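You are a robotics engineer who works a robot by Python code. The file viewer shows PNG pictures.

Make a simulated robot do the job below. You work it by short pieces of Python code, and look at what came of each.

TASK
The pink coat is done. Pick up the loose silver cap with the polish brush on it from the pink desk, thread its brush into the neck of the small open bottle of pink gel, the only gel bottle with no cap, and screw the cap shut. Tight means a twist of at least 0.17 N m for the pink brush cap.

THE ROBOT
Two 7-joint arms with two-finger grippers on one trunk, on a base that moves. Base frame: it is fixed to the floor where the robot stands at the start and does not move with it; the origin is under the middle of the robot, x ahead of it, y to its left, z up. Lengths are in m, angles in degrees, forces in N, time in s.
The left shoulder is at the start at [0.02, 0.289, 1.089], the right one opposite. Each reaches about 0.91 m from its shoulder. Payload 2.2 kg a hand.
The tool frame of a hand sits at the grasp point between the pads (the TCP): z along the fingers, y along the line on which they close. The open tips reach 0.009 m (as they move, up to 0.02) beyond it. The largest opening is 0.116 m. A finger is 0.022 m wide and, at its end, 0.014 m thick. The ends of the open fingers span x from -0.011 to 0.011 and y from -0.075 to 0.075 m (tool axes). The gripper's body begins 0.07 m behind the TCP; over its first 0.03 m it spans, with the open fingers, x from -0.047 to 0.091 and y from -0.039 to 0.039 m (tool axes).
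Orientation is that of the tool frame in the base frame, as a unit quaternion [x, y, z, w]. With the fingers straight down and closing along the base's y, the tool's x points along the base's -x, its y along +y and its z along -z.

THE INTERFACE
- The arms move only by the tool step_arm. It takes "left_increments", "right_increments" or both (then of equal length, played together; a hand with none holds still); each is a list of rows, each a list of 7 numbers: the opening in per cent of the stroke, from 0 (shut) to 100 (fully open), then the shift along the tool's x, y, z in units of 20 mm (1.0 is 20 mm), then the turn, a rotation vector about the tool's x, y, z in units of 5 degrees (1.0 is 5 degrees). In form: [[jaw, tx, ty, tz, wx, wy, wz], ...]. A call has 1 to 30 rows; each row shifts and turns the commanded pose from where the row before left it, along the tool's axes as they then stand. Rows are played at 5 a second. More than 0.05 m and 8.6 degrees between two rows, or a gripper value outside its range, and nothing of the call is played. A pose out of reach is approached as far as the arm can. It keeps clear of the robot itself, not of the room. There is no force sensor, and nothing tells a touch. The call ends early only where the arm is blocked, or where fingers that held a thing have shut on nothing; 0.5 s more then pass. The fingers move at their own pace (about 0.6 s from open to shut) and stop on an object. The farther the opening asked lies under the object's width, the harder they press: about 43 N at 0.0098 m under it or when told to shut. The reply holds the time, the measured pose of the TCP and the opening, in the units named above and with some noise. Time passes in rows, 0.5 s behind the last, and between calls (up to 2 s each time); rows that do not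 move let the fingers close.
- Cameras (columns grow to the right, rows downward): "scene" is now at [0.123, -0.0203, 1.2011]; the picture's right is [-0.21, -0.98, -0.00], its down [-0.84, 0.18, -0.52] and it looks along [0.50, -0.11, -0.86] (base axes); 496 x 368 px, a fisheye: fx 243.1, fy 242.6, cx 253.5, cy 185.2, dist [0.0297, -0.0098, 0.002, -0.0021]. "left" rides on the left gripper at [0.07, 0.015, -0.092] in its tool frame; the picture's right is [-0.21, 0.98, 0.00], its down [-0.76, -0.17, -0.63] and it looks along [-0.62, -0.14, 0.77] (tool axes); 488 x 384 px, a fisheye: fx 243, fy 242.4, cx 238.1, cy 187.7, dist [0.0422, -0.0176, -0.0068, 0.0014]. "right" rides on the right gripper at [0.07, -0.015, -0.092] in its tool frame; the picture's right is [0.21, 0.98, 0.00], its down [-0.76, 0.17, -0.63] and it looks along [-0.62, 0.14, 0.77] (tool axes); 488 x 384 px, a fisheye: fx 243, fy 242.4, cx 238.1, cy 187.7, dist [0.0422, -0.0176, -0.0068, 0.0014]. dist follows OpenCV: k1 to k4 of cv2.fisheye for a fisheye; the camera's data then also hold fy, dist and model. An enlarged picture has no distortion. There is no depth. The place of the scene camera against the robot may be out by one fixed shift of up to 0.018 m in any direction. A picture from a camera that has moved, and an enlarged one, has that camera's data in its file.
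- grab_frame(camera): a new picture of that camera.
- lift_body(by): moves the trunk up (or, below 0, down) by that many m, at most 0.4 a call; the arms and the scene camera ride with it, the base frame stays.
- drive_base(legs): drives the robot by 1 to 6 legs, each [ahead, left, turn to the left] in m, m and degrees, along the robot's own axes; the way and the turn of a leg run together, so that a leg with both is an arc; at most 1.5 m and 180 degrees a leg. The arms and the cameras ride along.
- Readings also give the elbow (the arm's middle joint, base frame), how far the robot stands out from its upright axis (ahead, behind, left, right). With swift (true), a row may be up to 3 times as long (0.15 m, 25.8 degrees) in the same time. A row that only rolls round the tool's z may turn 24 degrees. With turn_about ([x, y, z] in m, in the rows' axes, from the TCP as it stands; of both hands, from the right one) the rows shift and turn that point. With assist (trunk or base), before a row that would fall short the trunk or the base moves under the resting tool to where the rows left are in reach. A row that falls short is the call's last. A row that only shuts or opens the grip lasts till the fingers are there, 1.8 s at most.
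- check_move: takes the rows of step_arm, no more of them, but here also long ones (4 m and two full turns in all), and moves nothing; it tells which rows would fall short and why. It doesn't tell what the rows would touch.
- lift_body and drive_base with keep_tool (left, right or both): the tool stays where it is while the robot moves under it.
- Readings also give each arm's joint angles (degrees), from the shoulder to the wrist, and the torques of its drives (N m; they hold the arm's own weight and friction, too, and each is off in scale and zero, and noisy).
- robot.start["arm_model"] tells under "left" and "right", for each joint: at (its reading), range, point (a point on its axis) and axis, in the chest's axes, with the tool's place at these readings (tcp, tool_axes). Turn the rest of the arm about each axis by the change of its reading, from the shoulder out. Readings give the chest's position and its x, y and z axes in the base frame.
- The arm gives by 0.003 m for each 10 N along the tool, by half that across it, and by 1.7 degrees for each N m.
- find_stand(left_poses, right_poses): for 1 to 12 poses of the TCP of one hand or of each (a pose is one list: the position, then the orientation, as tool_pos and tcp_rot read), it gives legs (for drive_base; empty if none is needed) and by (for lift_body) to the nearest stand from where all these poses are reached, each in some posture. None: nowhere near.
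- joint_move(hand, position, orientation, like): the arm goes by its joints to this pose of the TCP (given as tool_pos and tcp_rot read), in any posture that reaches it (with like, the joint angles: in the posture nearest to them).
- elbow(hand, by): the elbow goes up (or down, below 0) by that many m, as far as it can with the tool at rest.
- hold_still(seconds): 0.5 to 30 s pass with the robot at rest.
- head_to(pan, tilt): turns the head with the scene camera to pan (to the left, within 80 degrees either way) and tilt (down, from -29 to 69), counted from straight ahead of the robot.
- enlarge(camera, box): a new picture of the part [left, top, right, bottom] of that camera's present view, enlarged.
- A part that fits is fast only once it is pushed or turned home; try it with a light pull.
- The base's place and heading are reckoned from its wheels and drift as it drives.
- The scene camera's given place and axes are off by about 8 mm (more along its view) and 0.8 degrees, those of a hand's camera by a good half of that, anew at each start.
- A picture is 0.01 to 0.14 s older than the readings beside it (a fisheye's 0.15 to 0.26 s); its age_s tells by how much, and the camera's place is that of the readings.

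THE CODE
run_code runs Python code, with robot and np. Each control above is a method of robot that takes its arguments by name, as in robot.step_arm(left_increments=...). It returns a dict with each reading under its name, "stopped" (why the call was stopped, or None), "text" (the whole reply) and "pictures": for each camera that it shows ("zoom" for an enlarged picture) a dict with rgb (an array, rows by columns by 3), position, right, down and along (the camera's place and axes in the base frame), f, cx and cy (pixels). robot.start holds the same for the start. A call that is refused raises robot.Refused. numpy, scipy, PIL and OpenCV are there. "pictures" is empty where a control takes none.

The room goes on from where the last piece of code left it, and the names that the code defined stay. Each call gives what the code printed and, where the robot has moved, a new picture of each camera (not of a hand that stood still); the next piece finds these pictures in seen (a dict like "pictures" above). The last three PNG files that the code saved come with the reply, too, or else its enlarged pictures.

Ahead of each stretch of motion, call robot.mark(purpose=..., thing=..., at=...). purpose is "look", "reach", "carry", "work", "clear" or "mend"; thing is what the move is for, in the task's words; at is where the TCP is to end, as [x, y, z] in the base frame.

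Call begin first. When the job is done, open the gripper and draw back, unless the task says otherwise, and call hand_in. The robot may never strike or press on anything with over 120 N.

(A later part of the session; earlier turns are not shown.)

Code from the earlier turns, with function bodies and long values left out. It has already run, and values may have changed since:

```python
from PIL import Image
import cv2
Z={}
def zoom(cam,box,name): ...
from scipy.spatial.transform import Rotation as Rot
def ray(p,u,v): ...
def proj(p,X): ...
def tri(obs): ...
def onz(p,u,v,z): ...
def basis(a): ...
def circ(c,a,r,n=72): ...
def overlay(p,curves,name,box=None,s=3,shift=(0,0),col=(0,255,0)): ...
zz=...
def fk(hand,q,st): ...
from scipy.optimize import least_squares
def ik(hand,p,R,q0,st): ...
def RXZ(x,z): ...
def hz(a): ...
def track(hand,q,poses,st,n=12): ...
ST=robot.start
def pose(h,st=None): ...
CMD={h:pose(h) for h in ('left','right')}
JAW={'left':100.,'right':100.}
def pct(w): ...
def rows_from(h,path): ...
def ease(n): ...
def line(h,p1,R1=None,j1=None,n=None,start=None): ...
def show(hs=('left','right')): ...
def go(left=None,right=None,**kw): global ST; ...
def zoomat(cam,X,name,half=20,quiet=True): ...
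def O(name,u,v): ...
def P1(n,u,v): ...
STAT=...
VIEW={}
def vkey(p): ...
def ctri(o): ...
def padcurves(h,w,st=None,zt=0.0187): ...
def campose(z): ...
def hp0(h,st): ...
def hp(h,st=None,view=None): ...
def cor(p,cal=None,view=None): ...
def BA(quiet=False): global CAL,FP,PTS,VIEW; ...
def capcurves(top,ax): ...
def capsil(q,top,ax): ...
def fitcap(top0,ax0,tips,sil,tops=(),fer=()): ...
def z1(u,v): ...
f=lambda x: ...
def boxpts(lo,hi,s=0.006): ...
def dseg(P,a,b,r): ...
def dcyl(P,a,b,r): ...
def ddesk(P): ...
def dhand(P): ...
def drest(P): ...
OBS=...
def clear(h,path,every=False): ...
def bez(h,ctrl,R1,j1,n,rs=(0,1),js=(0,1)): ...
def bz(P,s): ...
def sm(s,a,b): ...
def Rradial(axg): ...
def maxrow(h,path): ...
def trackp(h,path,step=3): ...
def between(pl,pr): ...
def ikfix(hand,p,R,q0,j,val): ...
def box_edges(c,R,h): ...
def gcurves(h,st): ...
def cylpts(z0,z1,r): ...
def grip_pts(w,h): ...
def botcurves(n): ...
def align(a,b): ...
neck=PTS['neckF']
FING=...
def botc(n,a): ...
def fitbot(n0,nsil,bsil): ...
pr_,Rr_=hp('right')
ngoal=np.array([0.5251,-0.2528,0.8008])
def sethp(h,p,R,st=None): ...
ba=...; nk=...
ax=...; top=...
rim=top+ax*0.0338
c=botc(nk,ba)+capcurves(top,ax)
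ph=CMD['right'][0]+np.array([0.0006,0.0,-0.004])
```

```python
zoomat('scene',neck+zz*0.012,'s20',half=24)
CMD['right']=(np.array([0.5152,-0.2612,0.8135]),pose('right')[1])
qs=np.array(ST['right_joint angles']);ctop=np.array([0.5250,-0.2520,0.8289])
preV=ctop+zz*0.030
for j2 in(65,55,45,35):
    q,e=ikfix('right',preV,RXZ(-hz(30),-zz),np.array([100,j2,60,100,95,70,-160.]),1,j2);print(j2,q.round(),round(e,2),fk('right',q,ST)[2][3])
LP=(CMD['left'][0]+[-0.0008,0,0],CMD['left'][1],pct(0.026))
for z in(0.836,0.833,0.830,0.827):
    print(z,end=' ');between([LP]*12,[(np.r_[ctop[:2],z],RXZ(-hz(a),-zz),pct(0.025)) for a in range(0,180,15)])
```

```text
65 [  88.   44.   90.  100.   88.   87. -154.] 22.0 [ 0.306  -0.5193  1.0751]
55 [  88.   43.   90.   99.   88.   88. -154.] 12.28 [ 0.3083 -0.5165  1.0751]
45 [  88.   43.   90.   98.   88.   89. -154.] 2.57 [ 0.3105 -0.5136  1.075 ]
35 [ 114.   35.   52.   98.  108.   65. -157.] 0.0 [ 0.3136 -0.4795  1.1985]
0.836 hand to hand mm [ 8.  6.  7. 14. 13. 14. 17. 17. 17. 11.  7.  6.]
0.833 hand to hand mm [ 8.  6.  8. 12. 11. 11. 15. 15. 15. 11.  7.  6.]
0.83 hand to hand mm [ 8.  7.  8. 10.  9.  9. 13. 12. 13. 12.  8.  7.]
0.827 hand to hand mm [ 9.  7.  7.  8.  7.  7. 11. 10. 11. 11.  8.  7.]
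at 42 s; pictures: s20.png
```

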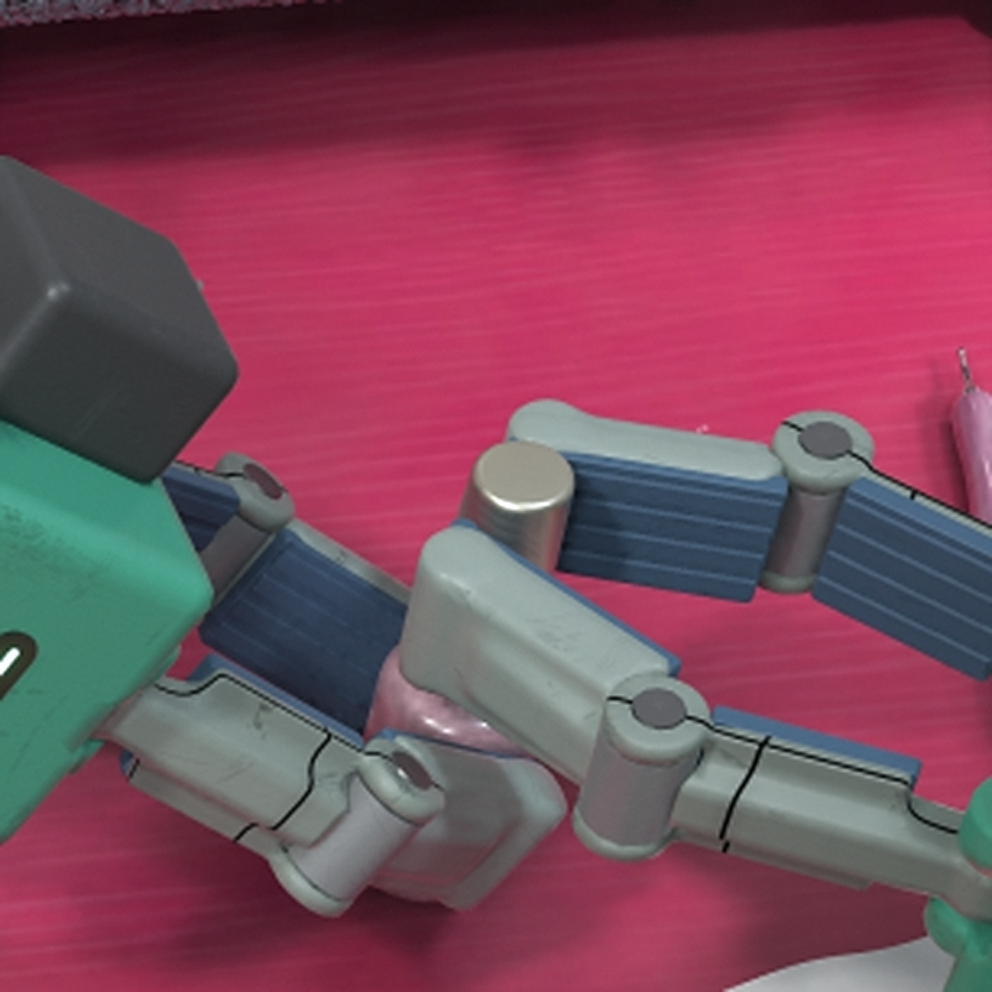

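```python
neck=np.array([0.5250,-0.2523,0.8006])
print(onz(cor(Z['s20']),*O('s20',524,473)[1:],0.8289))
OBS['cap']=lambda P:dcyl(P,ctop,ctop-zz*0.034,0.009)
yaw0=34;RV=RXZ(-hz(yaw0),-zz);preV=ctop+zz*0.027
qe,e=ikfix('right',preV,RV,np.array([108,38,60,98,103,70,-160.]),1,39);print(qe,e)
p0,R0=CMD['right']
a0,B0,_=fk('right',qs,ST);dp=p0-a0;dr=Rot.from_matrix(R0@B0.T).as_rotvec()
ctrl=[p0,p0-hz(46)*0.035+zz*0.05,preV+[-0.004,-0.02,0.02],preV]
path=[(p0+zz*0.0008,R0,pct(0.024))]
for s in ease(29):
    qi=qs+(qe-qs)*s;qi[6]=qs[6]+(qe[6]-qs[6])*np.clip((s-0.04)/0.96,0,1);P=bz(ctrl,s)
    f=lambda x:np.r_[(fk('right',np.r_[x,qi[4:]],ST)[0]+dp*(1-s)-P)*1000,(x-qi[:4])*0.05]
    x=least_squares(f,qi[:4]).x;B=fk('right',np.r_[x,qi[4:]],ST)[1]
    path.append((P,Rot.from_rotvec(dr*(1-s)).as_matrix()@Rot.from_matrix(B).as_matrix(),pct(0.024)))
path[-1]=(preV,RV,pct(0.024))
clear('right',path,True);maxrow('right',path);between([LP]*30,path)
print(robot.check_move(right_increments=rows_from('right',path))['text'])
```

```text
[ 0.5236 -0.2512  0.8289]
[ 106.0797   39.       63.8515   98.245   100.4867   72.8927 -159.1916] 4.0976413835965384e-13
0 {'desk': 17.4, 'hand': 72.5, 'rest': 127.7, 'pot': 74.4, 'bottle': 6.6, 'lid': 114.6, 'pen': 190.2, 'cap': 3.2}
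1 {'desk': 18.0, 'hand': 72.8, 'rest': 127.9, 'pot': 74.6, 'bottle': 6.3, 'lid': 114.7, 'pen': 190.6, 'cap': 3.1}
2 {'desk': 21.5, 'hand': 73.2, 'rest': 128.4, 'pot': 76.2, 'bottle': 6.6, 'lid': 115.8, 'pen': 192.0, 'cap': 2.8}
3 {'desk': 26.7, 'hand': 73.7, 'rest': 129.2, 'pot': 78.7, 'bottle': 7.5, 'lid': 117.4, 'pen': 194.1, 'cap': 2.4}
4 {'desk': 31.4, 'hand': 74.5, 'rest': 130.5, 'pot': 82.3, 'bottle': 9.5, 'lid': 119.5, 'pen': 196.8, 'cap': 2.1}
5 {'desk': 36.9, 'hand': 75.9, 'rest': 131.6, 'pot': 87.0, 'bottle': 11.2, 'lid': 122.3, 'pen': 200.2, 'cap': 1.8}
6 {'desk': 43.8, 'hand': 77.5, 'rest': 132.4, 'pot': 92.3, 'bottle': 13.7, 'lid': 125.7, 'pen': 204.2, 'cap': 3.0}
7 {'desk': 52.1, 'hand': 78.7, 'rest': 133.1, 'pot': 97.7, 'bottle': 16.7, 'lid': 129.9, 'pen': 208.6, 'cap': 4.1}
8 {'desk': 62.1, 'hand': 78.8, 'rest': 133.6, 'pot': 103.2, 'bottle': 19.3, 'lid': 134.4, 'pen': 212.1, 'cap': 5.7}
9 {'desk': 66.7, 'hand': 78.8, 'rest': 134.0, 'pot': 108.1, 'bottle': 21.6, 'lid': 137.0, 'pen': 215.1, 'cap': 7.2}
10 {'desk': 68.7, 'hand': 79.0, 'rest': 134.5, 'pot': 110.7, 'bottle': 23.6, 'lid': 139.3, 'pen': 218.0, 'cap': 8.4}
11 {'desk': 70.7, 'hand': 79.3, 'rest': 135.1, 'pot': 112.6, 'bottle': 25.5, 'lid': 141.7, 'pen': 220.8, 'cap': 10.0}
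12 {'desk': 72.9, 'hand': 79.6, 'rest': 135.8, 'pot': 114.1, 'bottle': 27.6, 'lid': 144.3, 'pen': 223.6, 'cap': 11.2}
13 {'desk': 75.0, 'hand': 80.1, 'rest': 136.5, 'pot': 115.2, 'bottle': 30.0, 'lid': 147.2, 'pen': 226.2, 'cap': 12.4}
14 {'desk': 77.3, 'hand': 80.6, 'rest': 137.2, 'pot': 116.0, 'bottle': 32.4, 'lid': 150.2, 'pen': 226.8, 'cap': 13.4}
15 {'desk': 79.6, 'hand': 81.3, 'rest': 138.0, 'pot': 116.4, 'bottle': 34.8, 'lid': 153.3, 'pen': 224.3, 'cap': 14.0}
16 {'desk': 81.9, 'hand': 82.2, 'rest': 138.8, 'pot': 116.5, 'bottle': 36.5, 'lid': 156.7, 'pen': 221.2, 'cap': 14.6}
17 {'desk': 83.4, 'hand': 83.3, 'rest': 139.7, 'pot': 116.1, 'bottle': 37.6, 'lid': 159.3, 'pen': 218.1, 'cap': 15.1}
18 {'desk': 83.8, 'hand': 84.5, 'rest': 140.7, 'pot': 115.4, 'bottle': 38.5, 'lid': 155.9, 'pen': 215.1, 'cap': 15.4}
19 {'desk': 84.3, 'hand': 85.5, 'rest': 141.9, 'pot': 114.2, 'bottle': 39.2, 'lid': 151.6, 'pen': 212.5, 'cap': 15.5}
20 {'desk': 85.1, 'hand': 85.0, 'rest': 140.3, 'pot': 112.5, 'bottle': 39.8, 'lid': 147.5, 'pen': 210.2, 'cap': 15.4}
21 {'desk': 85.9, 'hand': 82.1, 'rest': 136.6, 'pot': 110.4, 'bottle': 40.1, 'lid': 143.8, 'pen': 206.0, 'cap': 15.2}
22 {'desk': 86.7, 'hand': 78.7, 'rest': 133.4, 'pot': 107.9, 'bottle': 40.2, 'lid': 140.8, 'pen': 202.0, 'cap': 14.5}
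23 {'desk': 87.2, 'hand': 75.8, 'rest': 130.8, 'pot': 105.4, 'bottle': 40.2, 'lid': 138.7, 'pen': 199.1, 'cap': 13.6}
24 {'desk': 87.5, 'hand': 73.4, 'rest': 128.9, 'pot': 103.0, 'bottle': 39.9, 'lid': 137.4, 'pen': 197.0, 'cap': 12.8}
25 {'desk': 87.6, 'hand': 71.7, 'rest': 127.4, 'pot': 100.8, 'bottle': 39.3, 'lid': 135.8, 'pen': 195.6, 'cap': 11.9}
26 {'desk': 87.5, 'hand': 70.2, 'rest': 124.9, 'pot': 99.0, 'bottle': 38.6, 'lid': 133.6, 'pen': 194.8, 'cap': 10.9}
27 {'desk': 87.3, 'hand': 69.1, 'rest': 123.2, 'pot': 97.7, 'bottle': 38.0, 'lid': 131.9, 'pen': 194.3, 'cap': 10.0}
28 {'desk': 87.2, 'hand': 68.5, 'rest': 122.1, 'pot': 96.8, 'bottle': 37.5, 'lid': 131.0, 'pen': 194.0, 'cap': 9.5}
29 {'desk': 87.1, 'hand': 68.2, 'rest': 121.6, 'pot': 96.4, 'bottle': 37.3, 'lid': 130.6, 'pen': 193.9, 'cap': 9.3}
{'desk': (17.4, 0), 'hand': (68.2, 29), 'rest': (121.6, 29), 'pot': (74.4, 0), 'bottle': (6.3, 1), 'lid': (114.6, 0), 'pen': (190.2, 0), 'cap': (1.8, 5)}
max step 0.005395558060890442 max turn 9.884550429854851
hand to hand mm [ 3.  3.  4.  6.  8. 10. 13. 17. 21. 26. 30. 34. 37. 39. 41. 43. 40. 36. 34. 32. 31. 31. 28. 25. 23. 21. 19. 18. 17. 17.]
every row is in reach
at 42 s; pictures: scene
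```

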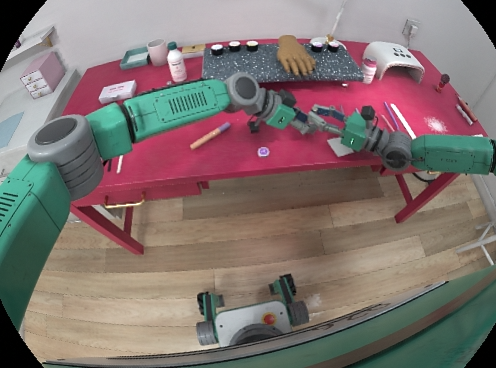

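```python
def ease2(n,k):
    v=np.minimum(1,np.minimum(np.arange(n)+.7,np.arange(n)[::-1]+.7)/(k+.7));return np.cumsum(v)/v.sum()
ctop=np.array([0.5243,-0.2516,0.8289]);preV=ctop+zz*0.027
qe,e=ikfix('right',preV,RV,qe,1,39)
ctrl=[p0+zz*0.0008,p0-hz(46)*0.06+zz*0.06,preV+[-0.004,-0.02,0.02],preV]
rel=[(p0+zz*0.0008,R0,pct(0.024)),(p0+zz*0.0008,R0,pct(0.024))]
path=[]
for s in ease2(30,3):
    qi=qs+(qe-qs)*s;qi[6]=qs[6]+(qe[6]-qs[6])*np.clip((s-0.04)/0.96,0,1);P=bz(ctrl,s)
    f=lambda x:np.r_[(fk('right',np.r_[x,qi[4:]],ST)[0]+dp*(1-s)-P)*1000,(x-qi[:4])*0.05]
    x=least_squares(f,qi[:4]).x;B=fk('right',np.r_[x,qi[4:]],ST)[1]
    path.append((P,Rot.from_rotvec(dr*(1-s)).as_matrix()@Rot.from_matrix(B).as_matrix(),pct(0.024)))
path[-1]=(preV,RV,pct(0.024))
clear('right',path);maxrow('right',path);between([LP]*30,path)
c=robot.check_move(right_increments=rows_from('right',path))['text'];print(c)
ok=c.startswith('every') and np.linalg.norm(np.array(rows_from('right',path))[:,4:],axis=1).max()*5<8.58
if ok:
    robot.mark(purpose='clear',thing='silver cap with the polish brush',at=list(map(float,rel[0][0])))
    r=go(right=rel)
    zoomat('left',neck-zz*0.002,'l21',half=92);zoomat('right',neck+zz*0.0,'r21',half=80);
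```

```text
{'desk': (19.9, 0), 'hand': (68.8, 29), 'rest': (122.3, 29), 'pot': (76.1, 0), 'bottle': (6.7, 0), 'lid': (115.7, 0), 'pen': (191.7, 0), 'cap': (2.6, 1)}
max step 0.007623168271444876 max turn 8.038628828898037
hand to hand mm [ 4.  7. 10. 15. 20. 24. 29. 33. 36. 40. 43. 44. 46. 47. 49. 49. 45. 42. 39. 36. 34. 33. 32. 30. 27. 23. 20. 18. 17. 16.]
every row is in reach
t 42.5 stopped None chest [0.005, -0.0041, 1.0864]
right [ 0.5158 -0.2608  0.8122] err mm [ 0.6  0.4 -2.1] deg [-0.4682  0.0681  0.1062] w 0.0231 
  q [62.4, 66.8, 78.0, 110.0, 75.9, -29.0, -11.6] 
  tau [14.49, 5.88, 9.43, 3.41, -0.05, -1.22, -0.07]
at 43 s; pictures: scene, right, l21.png, r21.png
```

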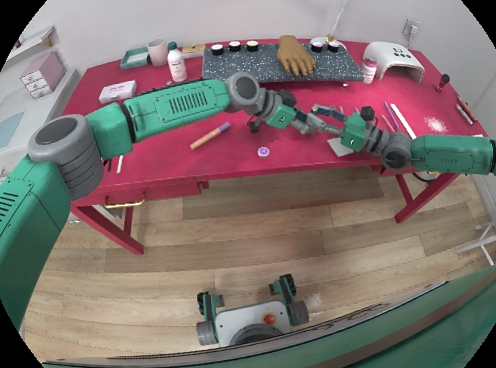

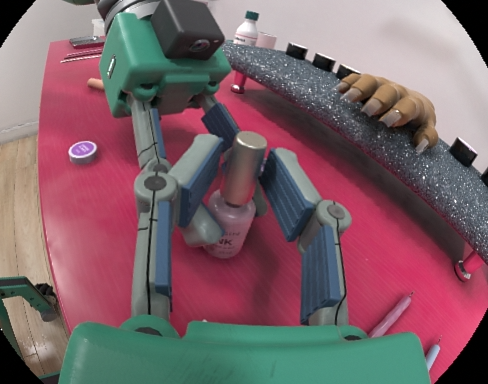

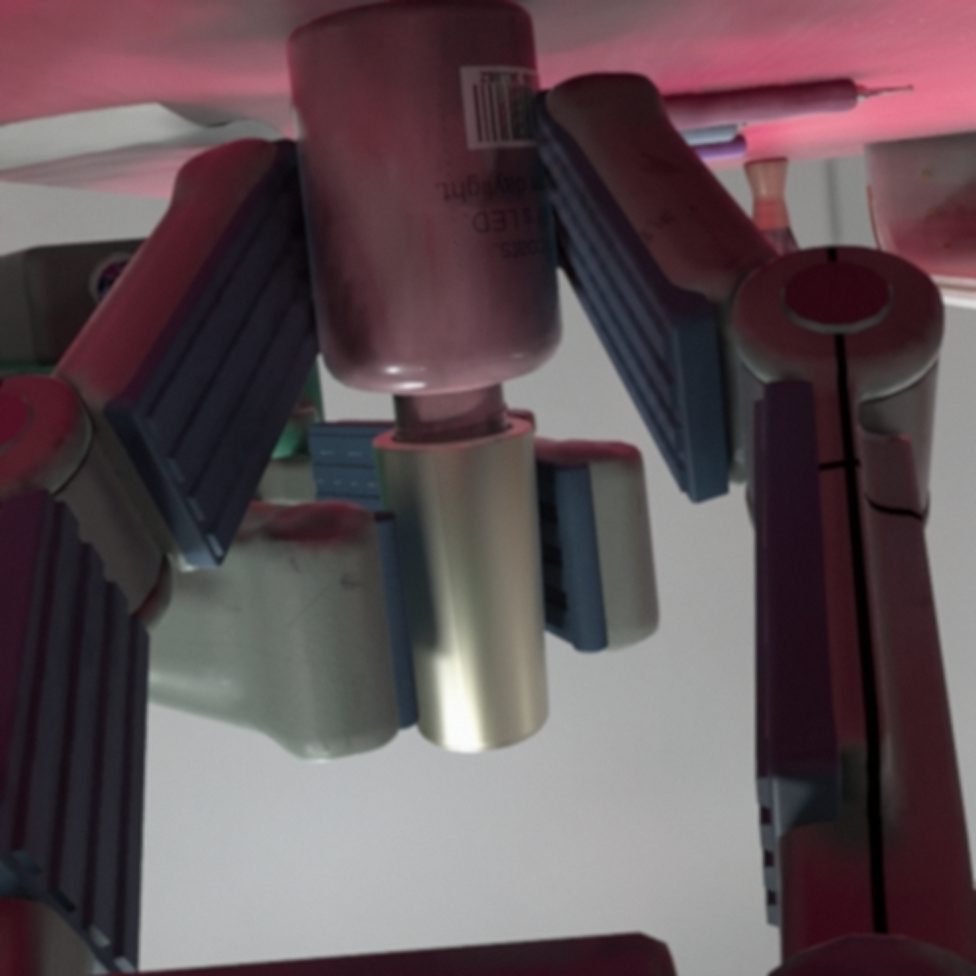

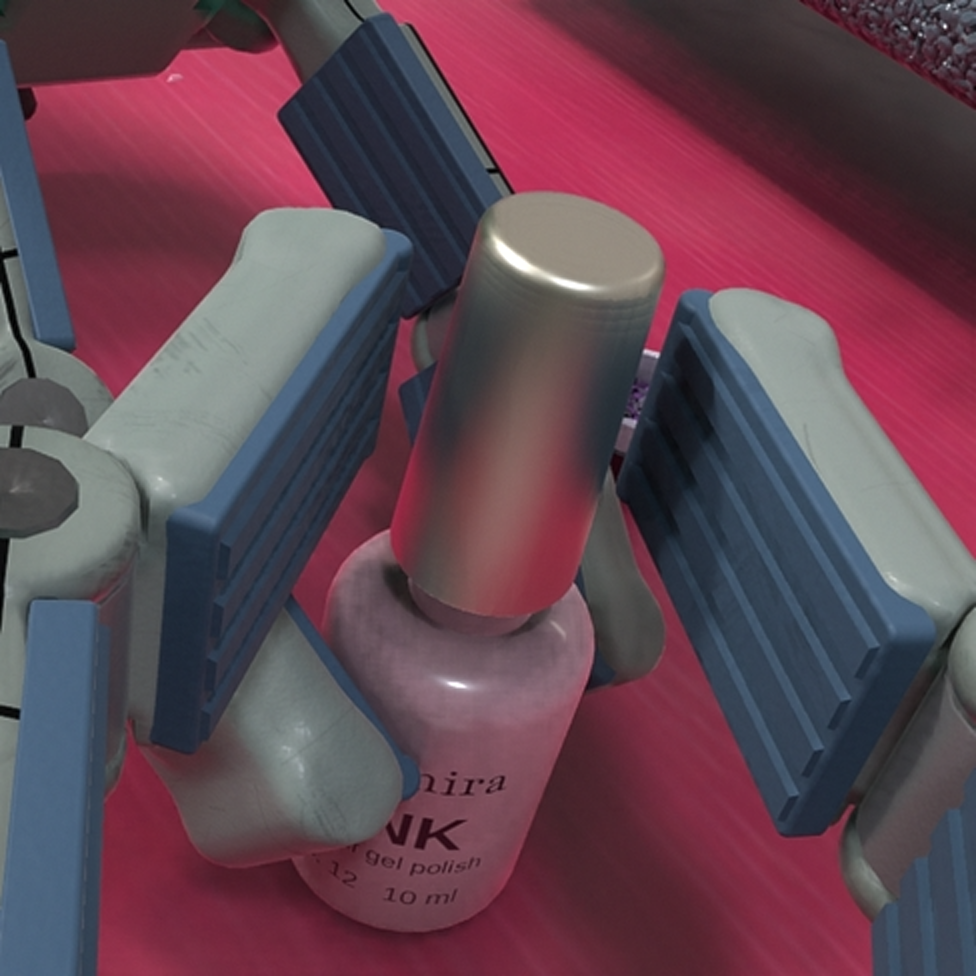

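```python
CMD['right']=(np.array([0.5157,-0.2612,0.8124]),pose('right')[1])
robot.mark(purpose='reach',thing='silver cap with the polish brush',at=list(map(float,preV)))
r=go(right=path);print(r['text'])
zoomat('scene',ctop,'s22',half=28);zoomat('left',neck+zz*0.008,'l22',half=110);zoomat('right',ctop-zz*0.01,'r22',half=90);
```

```text
t 48.9 stopped None chest [0.005, -0.001, 1.0888]
right [ 0.5241 -0.2515  0.857 ] err mm [-0.2  0.1  1.1] deg [ 0.3623 -0.0091  0.0791] w 0.0231 
  q [134.8, -9.3, -2.7, 99.3, 15.0, -36.0, -41.5] 
  tau [21.42, 1.17, -0.47, -5.14, -0.03, -0.02, -0.06]
time: 48.9
left_tool_pos: [0.525, -0.2412, 0.779]
left_tcp_rot: [0.615, 0.634, -0.349, 0.312]
left_grip_width: 0.0245
left_joint angles: [74.7, -7.3, 80.3, 55.4, -51.7, -31.1, -54.5]
left_joint torques: [16.18, -3.67, 5.63, -0.5, 0.16, 0.19, 0.12]
left_elbow: [0.3635, 0.2103, 0.9889]
right_tool_pos: [0.5241, -0.2515, 0.857]
right_tcp_rot: [-0.293, 0.956, 0.003, 0.001]
right_grip_width: 0.0231
right_joint angles: [134.8, -9.3, -2.7, 99.3, 15.0, -36.0, -41.5]
right_joint torques: [21.42, 1.17, -0.47, -5.14, -0.03, -0.02, -0.06]
right_elbow: [0.2966, -0.2328, 1.3222]
right joints allow a turn about the tool's z of: [50.0, -190.0]
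trunk travel left (down, up): [-0.233, 0.257]
robot x, y, heading: [-0.0008, 0.0017, 0.0]
stands out: [0.591, 0.274, 0.351, 0.356]
chest position: [0.005, -0.001, 1.0888]
chest axes: [[1.0, 0.0, -0.0045], [0.0, 1.0, 0.0012], [0.0045, -0.0012, 1.0]]
head pan, tilt: [-12.4, 58.8]
at 49 s; pictures: scene, right, s22.png, l22.png, r22.png
```

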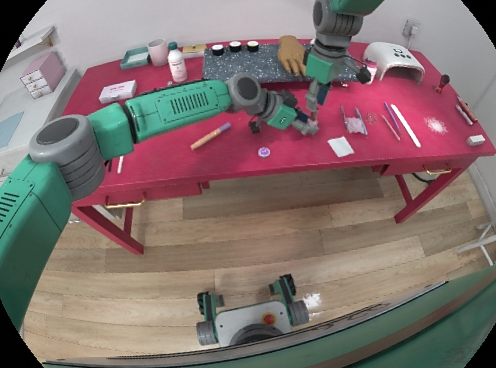

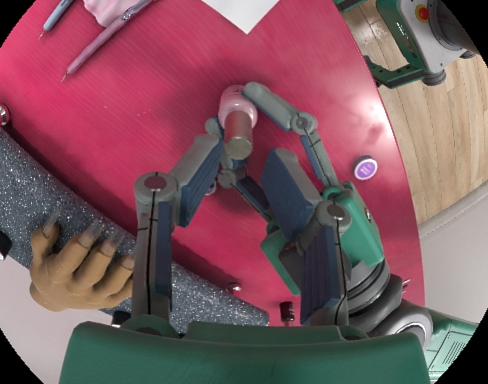

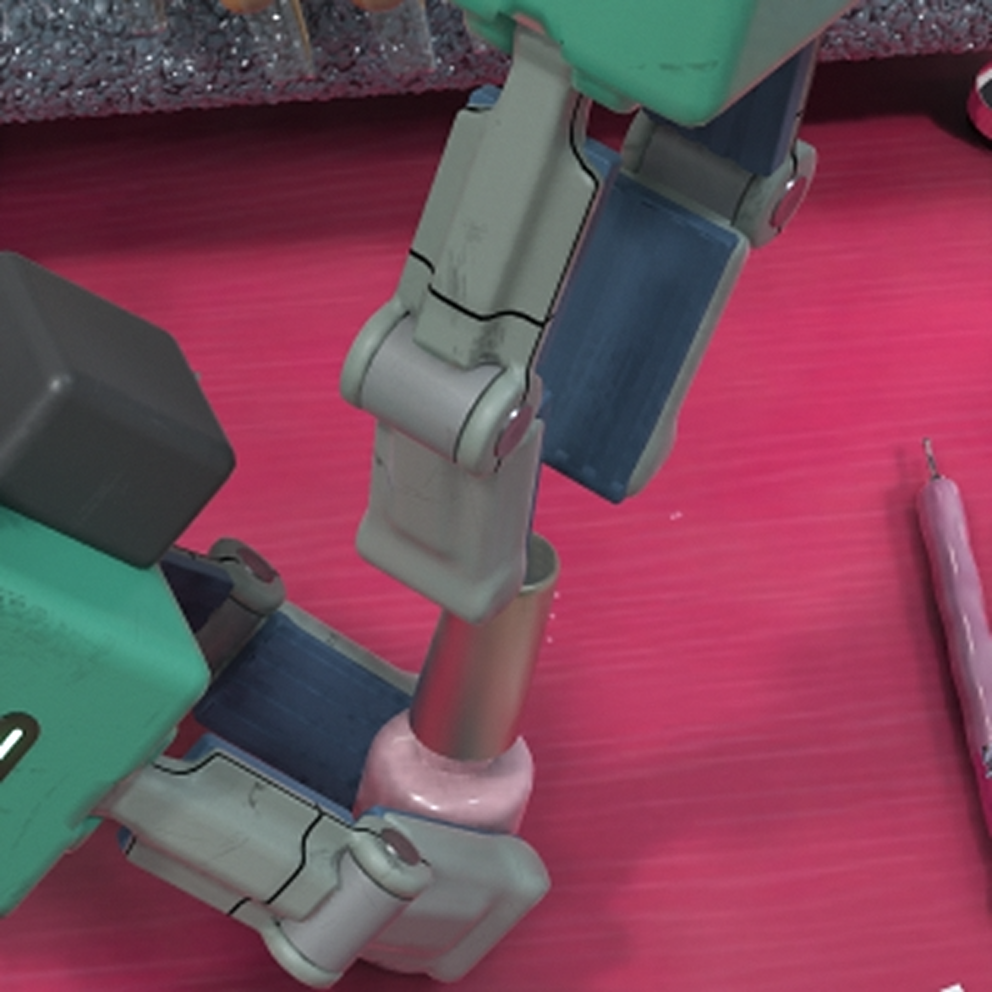

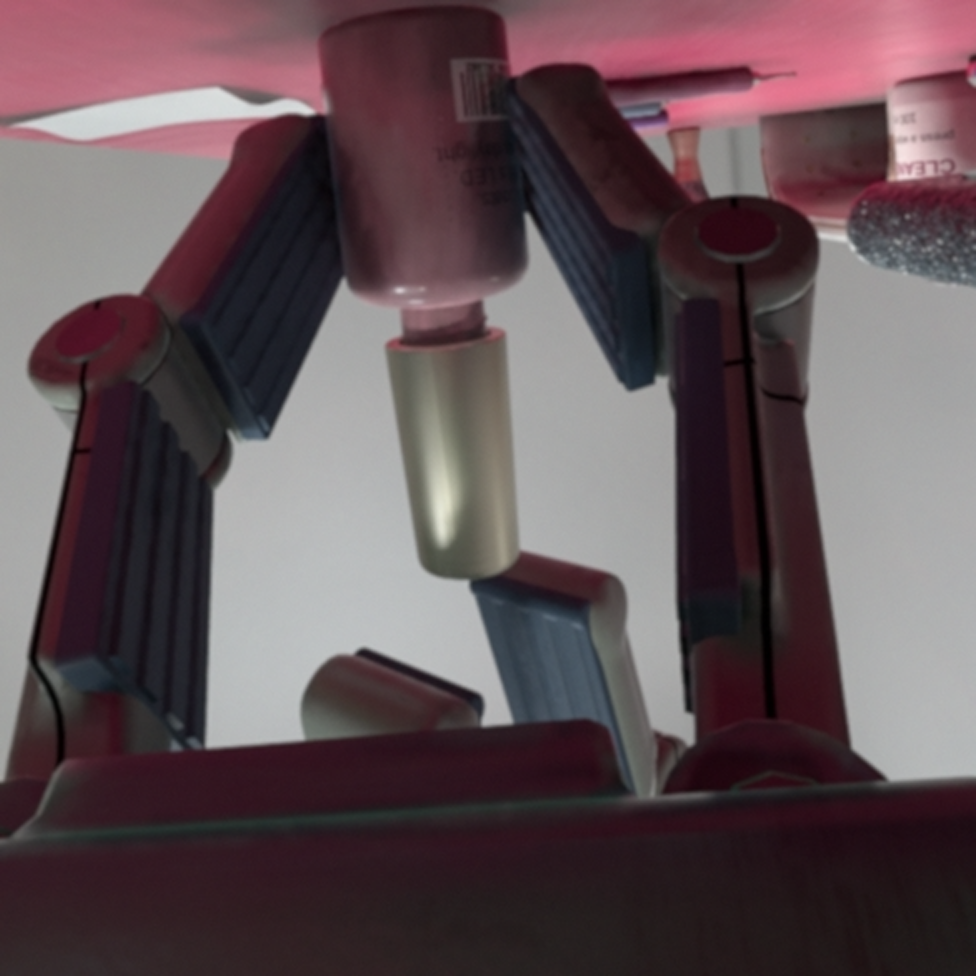

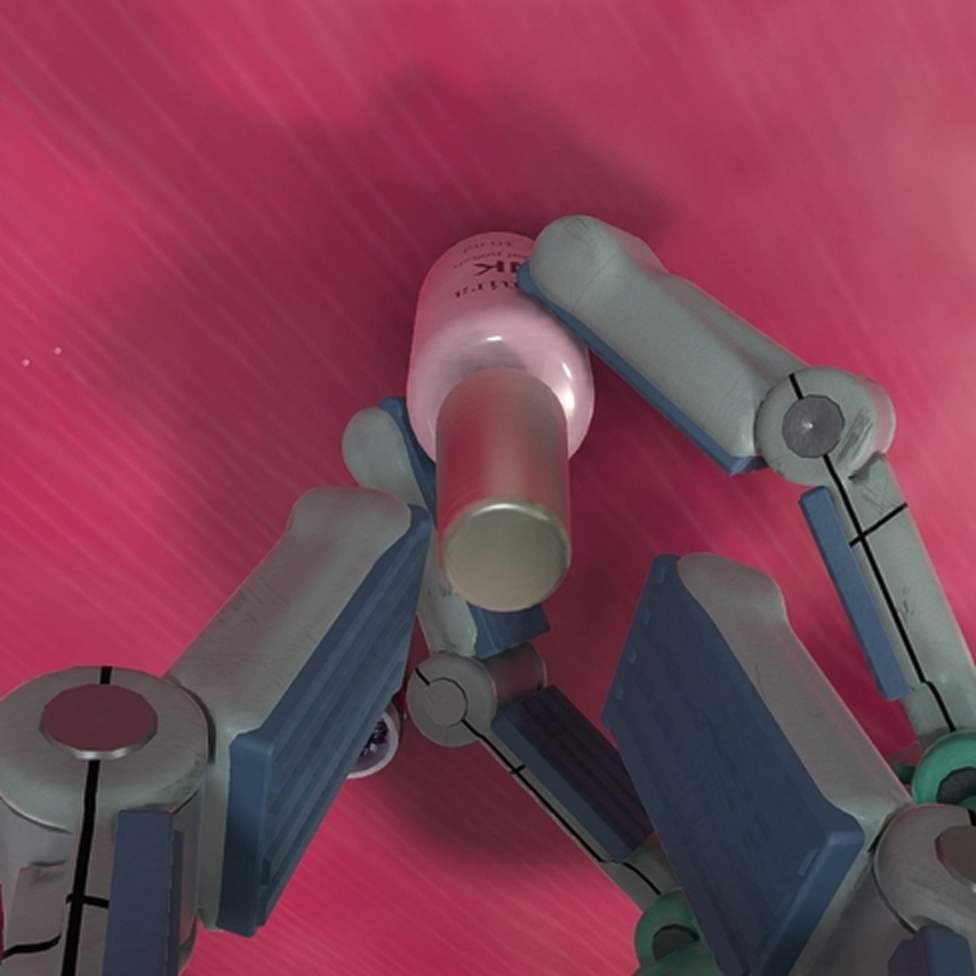

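```python
j=pct(0.024)
for seq in ([10]*21,[-20]*6+[20]*17,[-20]*9+[20]*20,[20]*14,[-20]*12):
    print(sum(x for x in seq if x<0),sum(x for x in seq if x>0),robot.check_move(right_increments=[[j,0,0,0,0,0,x/5] for x in seq])['text'])
STAT['ball']+=[O('l22',793,73),O('s22',927,442)];STAT['d1']+=[O('r22',58,351),O('s22',549,640)];STAT['d2']+=[O('r22',25,363)];STAT['d4']+=[O('s22',675,515)]
FING+=[('right','pin23',1,-1,O('r22',99,717)),('right','pin23',1,1,O('s22',511,432)),('right','pin23',1,-1,O('s22',787,203)),
('right','tip23',1,-1,O('l22',472,586)),('right','tip23',-1,-1,O('l22',585,607)),('right','tip23',-1,1,O('l22',482,697)),('right','tip23',1,-1,O('s22',617,502)),
('left','pin24',1,1,O('l22',737,233)),('left','pin24',1,-1,O('l22',91,333)),('left','pin24',-1,-1,O('s22',400,846)),('left','pin24',-1,1,O('s22',256,566)),('left','pin24',-1,-1,O('r22',813,427)),('left','pin24',-1,1,O('r22',444,702))]
BA(True)
nk,ba=fitbot(neck,[O('l22',402,320),O('l22',483,310)],[O('l22',321,60),O('l22',343,265),O('l22',508,45),O('l22',527,245),O('r22',408,380),O('r22',420,290),O('r22',593,390),O('s22',361,785),O('s22',529,805)])
top,ax=fitcap(ctop,-zz,[],[O('l22',389,360),O('l22',419,555),O('l22',507,345),O('l22',520,545),O('l22',470,578),O('r22',437,440),O('r22',568,440),O('r22',500,368),O('r22',441,545),O('r22',572,545),O('s22',412,712),O('s22',438,625),O('s22',521,735),O('s22',556,580),O('s22',465,763)],tops=[O('r22',506,559)])
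pr_,Rr_=hp('right')
print('neck',nk,ba,'\ncap',top,ax,'\nhand',pr_,Rr_[:,2],'top in tool',Rr_.T@(top-pr_),Rr_.T@ax,hp('left')[0])
base=nk+ba*0.049;print('overall axis',(base-top)/np.linalg.norm(base-top))
```

```text
0 210 every row is in reach
-120 340 every row is in reach
-180 400 every row is in reach
0 280 right hand would fall short: row 12, 13, 14 (row 12: the arm would meet the robot's body; short by 0.0 m and 13.0 degrees; another posture of the arm reaches the last pose; with assist the robot looks for a place from which the rows are in reach)
-240 0 right hand would fall short: row 10, 11, 12 (row 10: joint 7 at its end (1 is at the shoulder); short by 0.0 m and 6.0 degrees; another posture of the arm reaches the last pose; with assist the robot looks for a place from which the rows are in reach)
captop ('scene', 3.9) [ 0.4097 -0.506 ]
('top', 1, -1) ('scene', 3.9) [-0.6758  0.4277]
('top', 1, 1) ('right', 3.9) [-0.6071 -0.0616]
('tip23', -1, -1) ('right', 5.2) [-0.3546 -0.5672]
('tip114', 1, -1) ('left', 5.2) [-0.9297 -1.098 ]
('tip114', 1, -1) ('scene', 5.2) [-0.849  0.046]
('tip23', 1, -1) ('left', 48.9) [-0.1878 -0.9312]
('tip23', -1, -1) ('left', 48.9) [-0.4218  0.8803]
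cost 179.35826202030384 454
scene [ -8.4146 -13.6391  -3.9273] [-0.8631  0.1179  0.3576] sd [0.5731 0.565  0.7575]
left [ 2.4237 -0.7725  2.8331] [-0.1787 -0.372  -0.5251] sd [0.154  0.1999 0.2937]
right [-1.963  -1.5686  7.8574] [-0.1223 -0.41    0.2663] sd [0.139  0.1764 0.2304]
res mm [ 0.12  0.13  0.43 -0.04  0.31  0.08  0.3   0.17  0.3   0.2   0.13 -0.19]
res mm [ 0.04  0.24  0.29  0.17  0.06 -0.05 -0.11  0.25 -0.04  0.32  0.25  0.07  0.34  0.19  0.02  0.16 -0.08]
neck [ 0.5245 -0.2531  0.8   ] [ 0.0048 -0.0067 -1.    ] 
cap [ 0.5245 -0.2525  0.8283] [ 0.0015 -0.0211 -0.9998] 
hand [ 0.5247 -0.2502  0.856 ] [-0.0007  0.0064 -1.    ] top in tool [ 0.0015 -0.002   0.0276] [ 0.0135 -0.024   0.9996] [ 0.5254 -0.2411  0.779 ]
overall axis [ 0.0025 -0.012  -0.9999]
at 49 s; pictures: scene
```

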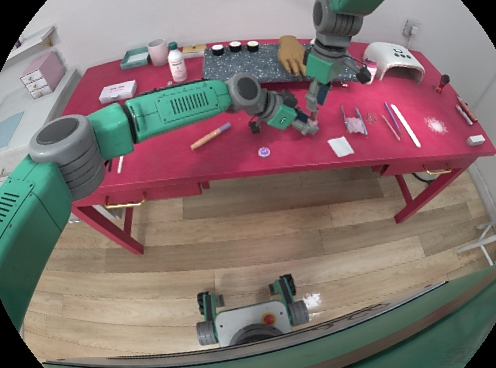

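```python
CMD['right']=(pr_,Rr_)
AX=np.array([0.002,-0.010,-1.]);AX/=np.linalg.norm(AX);ctop=top.copy()
yaw0=154;RV=RXZ(-hz(yaw0),AX);pV=ctop-AX*0.005
path=bez('right',[ctop-AX*0.026,ctop-AX*0.02,pV],RV,pct(0.024),19)
LP=(*hp('left'),pct(0.026))
clear('right',path);maxrow('right',path);between([LP]*30,path)
c=robot.check_move(right_increments=rows_from('right',path))['text'];print(c)
if c.startswith('every'):
    robot.mark(purpose='reach',thing='silver cap with the polish brush',at=list(map(float,pV)))
    r=go(right=path);print([l for l in r['text'].split('\n') if 'allow' in l or 'elbow' in l])
    zoomat('scene',ctop,'s23',half=28);zoomat('left',neck+zz*0.008,'l23',half=110);zoomat('right',ctop-zz*0.01,'r23',half=90);
```

```text
{'desk': (64.3, 18), 'hand': (57.7, 9), 'rest': (106.3, 18), 'pot': (71.1, 18), 'bottle': (15.4, 18), 'lid': (120.3, 18), 'pen': (184.0, 16), 'cap': (2.9, 14)}
max step 0.0024453653957861765 max turn 8.602242561310902
hand to hand mm [15. 16. 17. 19. 23. 26. 27. 28. 29. 28. 26. 24. 17. 12.  9.  8.  7.  7.  7.]
every row is in reach
t 53.0 stopped None chest [0.0051, -0.0015, 1.0887]
right [ 0.5239 -0.2528  0.8347] err mm [-0.602  -0.32    1.3577] deg [ 0.2125  0.0791 -0.2399] w 0.0231 
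  q [129.8, 10.5, 16.2, 99.0, -33.4, -37.3, -123.5] 
  tau [21.89, -0.84, 3.75, -4.54, -0.04, 0.02, 0.0]
['left_elbow: [0.3635, 0.2103, 0.9889]', 'right_elbow: [0.3152, -0.3479, 1.2947]', "right joints allow a turn about the tool's z of: [170.0, -70.0]"]
at 53 s; pictures: scene, right, s23.png, l23.png, r23.png
```

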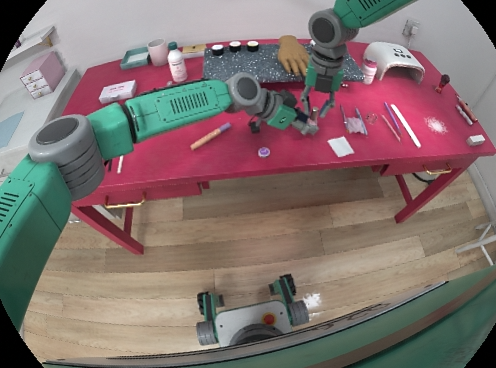

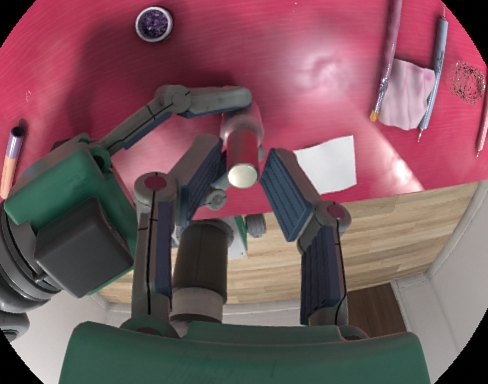

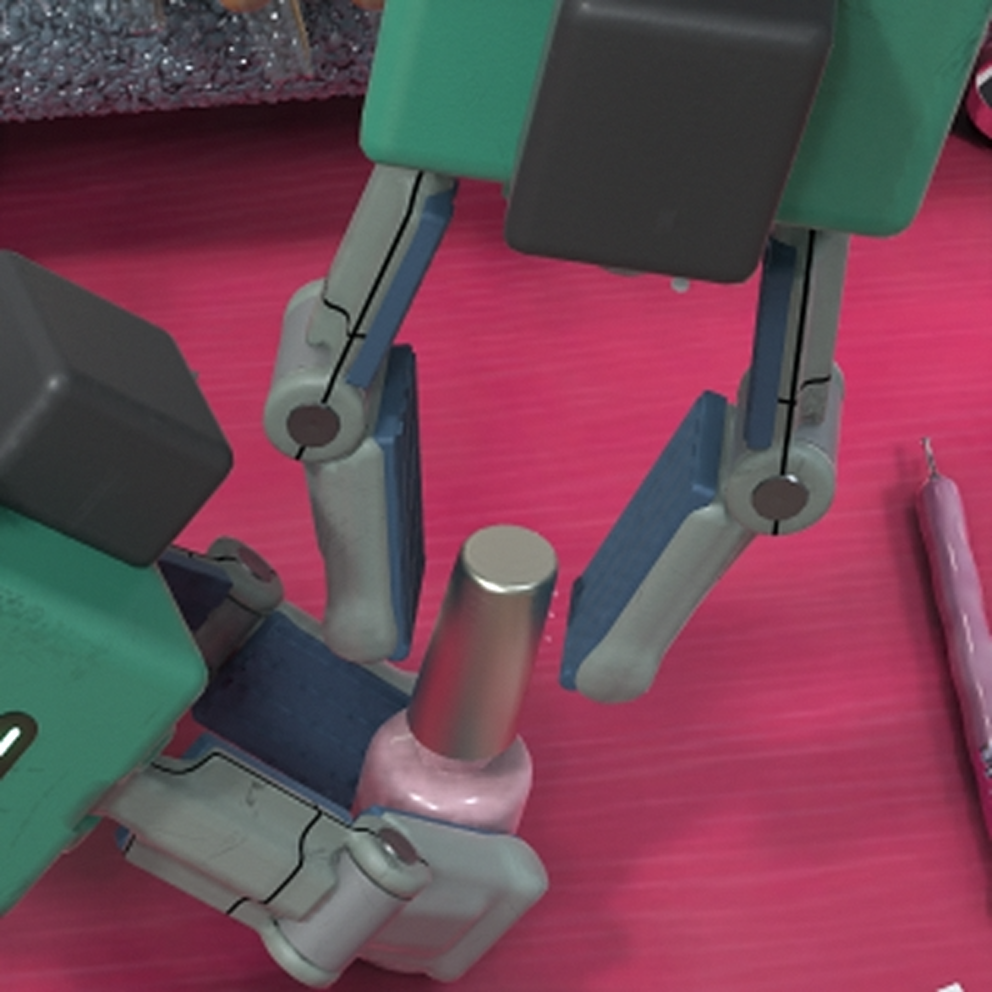

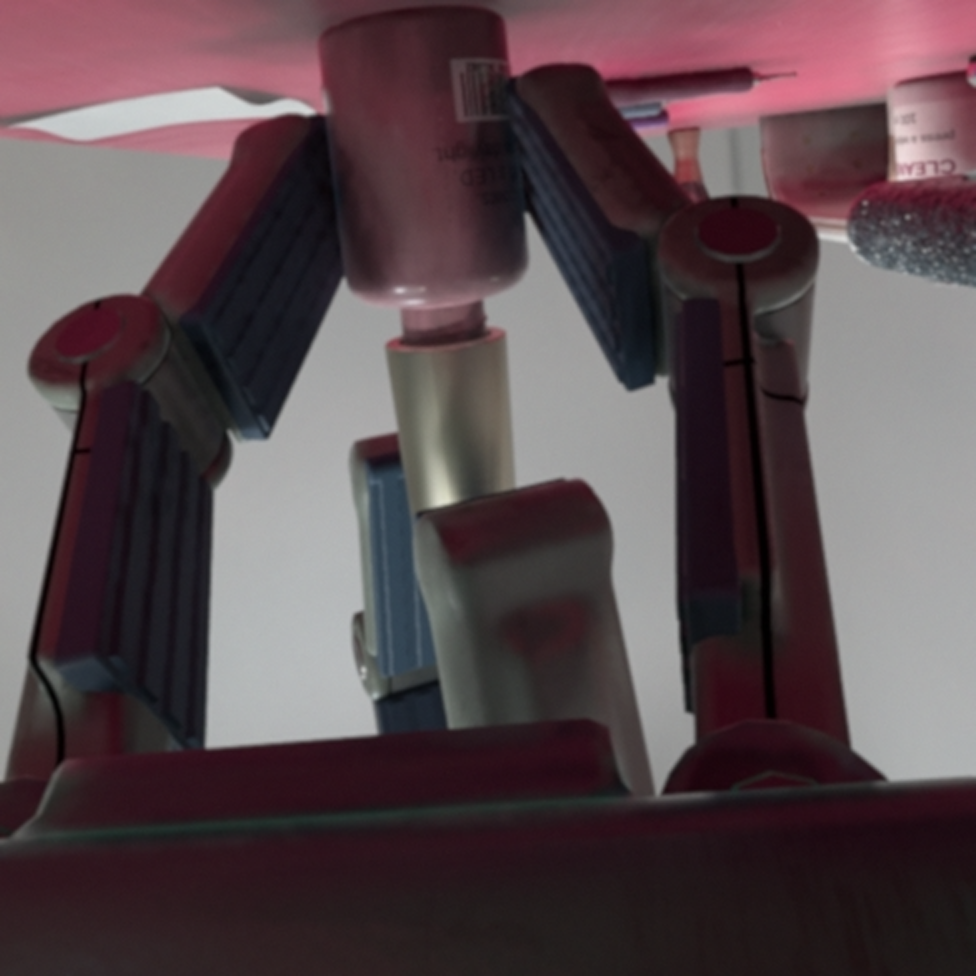

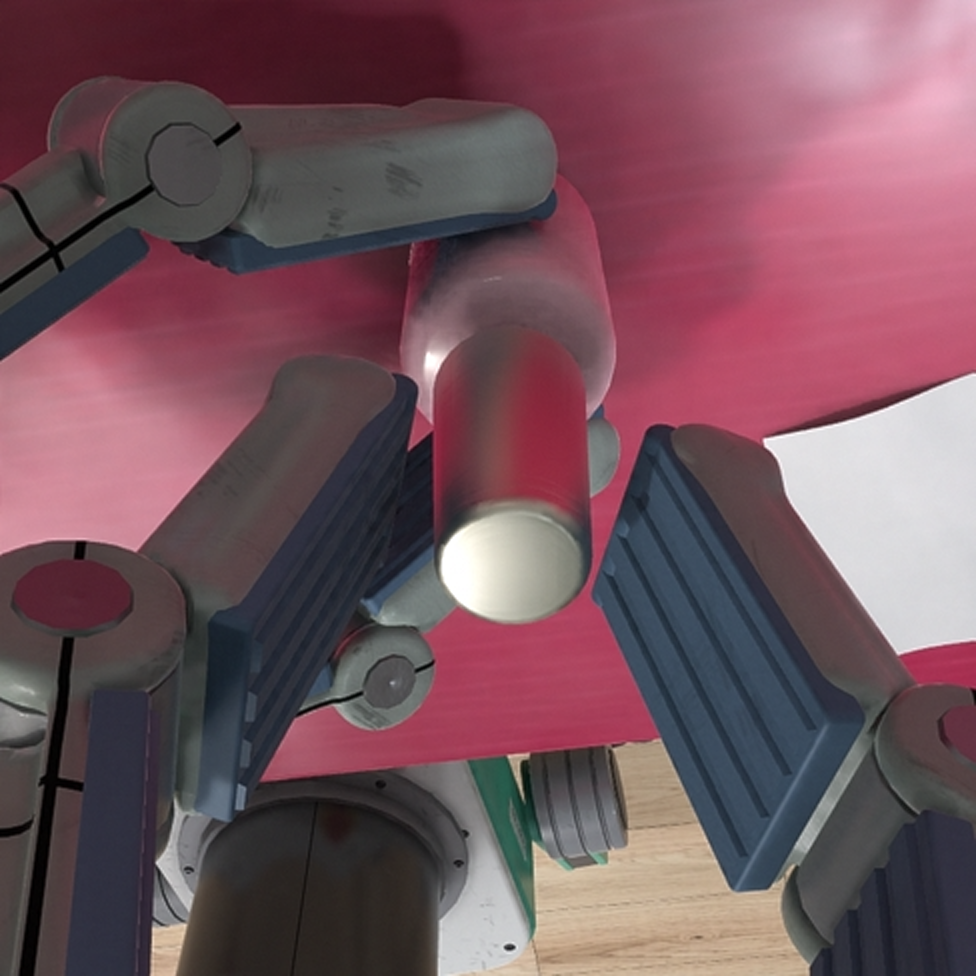

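```python
STAT['ball']+=[O('l23',793,73),O('s23',926,442)];STAT['d1']+=[O('s23',548,639)]
STAT['topH']=[O('r22',506,559),O('r23',513,566),O('s23',509,556)]
FING+=[('right','pin23',1,-1,O('r23',73,592)),('right','pin23',-1,-1,O('s23',313,425)),('right','pin23',-1,1,O('s23',780,497)),
('left','pin24',1,1,O('l23',737,233)),('left','pin24',1,-1,O('l23',91,333)),('left','pin24',-1,-1,O('s23',399,846)),('left','pin24',-1,1,O('s23',255,566)),('left','pin24',-1,-1,O('r23',390,682)),('left','pin24',-1,1,O('r23',184,163))]
BA(True)
pr_,Rr_=hp('right');print(pr_,PTS['topH'],Rr_.T@(PTS['topH']-pr_),Rr_[:,2])
print(robot.check_move(right_increments=[[j,0,0,0,0,0,3]]*23)['text'])
```

```text
captop ('scene', 3.9) [ 0.4123 -0.5063]
('top', 1, -1) ('scene', 3.9) [-0.6794  0.4225]
('top', 1, 1) ('right', 3.9) [-0.6016 -0.0697]
('tip23', -1, -1) ('right', 5.2) [-0.3532 -0.5722]
('tip114', 1, -1) ('left', 5.2) [-0.9538 -1.109 ]
('tip114', 1, -1) ('scene', 5.2) [-0.8545  0.0439]
('tip23', 1, -1) ('left', 48.9) [-0.1894 -0.9418]
('tip23', -1, -1) ('left', 48.9) [-0.4172  0.8758]
cost 183.77853430469975 481
scene [ -8.2956 -13.6455  -4.0344] [-0.8648  0.1058  0.3614] sd [0.5571 0.5549 0.7498]
left [ 2.4439 -0.7339  2.8279] [-0.1802 -0.3694 -0.5221] sd [0.1423 0.1959 0.2833]
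right [-1.9724 -1.5256  7.8619] [-0.1114 -0.406   0.2786] sd [0.1337 0.1737 0.2268]
[ 0.5244 -0.2526  0.8336] [ 0.5246 -0.2527  0.8282] [ 0.0002 -0.      0.0054] [ 0.0009 -0.0067 -1.    ]
every row is in reach
at 53 s; pictures: scene
```

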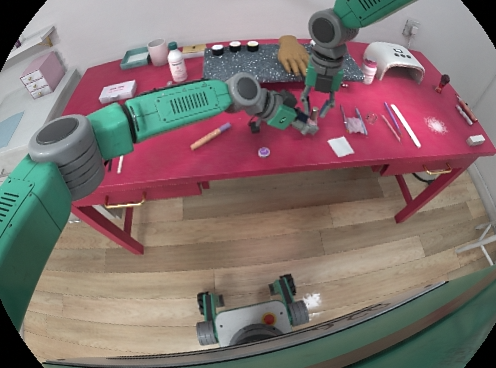

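```python
CMD['right']=(pr_,Rr_)
def screw(angles,pitch,j=None):
    p,R=CMD['right'];j=JAW['right'] if j is None else j;out=[]
    for a in angles:
        p=p+R[:,2]*pitch*a/360;R=R@Rot.from_rotvec([0,0,np.radians(a)]).as_matrix();out.append((p,R,j))
    return out
def lz(name,box=[208,178,272,242]):
    z=robot.enlarge(camera='left',box=box)['pictures']['zoom'];z['st']=ST;z['cam']='left';Z[name]=z
    Image.fromarray(cv2.resize(z['rgb'],None,fx=2,fy=2,interpolation=cv2.INTER_CUBIC)).save(name+'.png');return z
lz('g0')
path=[(pr_,Rr_,pct(0.017)),(pr_,Rr_,pct(0.0105))]+screw([5]+[8.5]*20+[5],0.003,pct(0.0105))
robot.mark(purpose='work',thing='screw the silver cap shut',at=list(map(float,path[-1][0])))
r=go(right=path);show(['left']);TURN=180
lz('w1',[150,110,330,300]);lz('g1');
```

```text
t 58.6 stopped None chest [0.0045, -0.0021, 1.0875]
right [ 0.5226 -0.2529  0.8314] err mm [-1.7871 -0.338  -0.6943] deg [ 0.1084 -0.12    0.3674] w 0.0155 
  q [131.6, -13.7, -7.1, 99.1, 25.0, -35.0, 10.8] 
  tau [20.77, 1.91, -2.55, -4.78, -0.11, -0.12, -0.03]
t 58.6 stopped None chest [0.0045, -0.0021, 1.0875]
left [ 0.5241 -0.2418  0.7789] err mm [-1.8492 -1.3769 -0.3352] deg [-0.0772 -0.0986 -0.0365] w 0.0245 
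  q [74.7, -7.3, 80.3, 55.4, -51.7, -31.1, -54.5] 
  tau [16.75, -2.97, 6.19, -1.6, 0.08, 0.25, 0.03]
at 59 s; pictures: scene, right, g0.png, w1.png, g1.png
```

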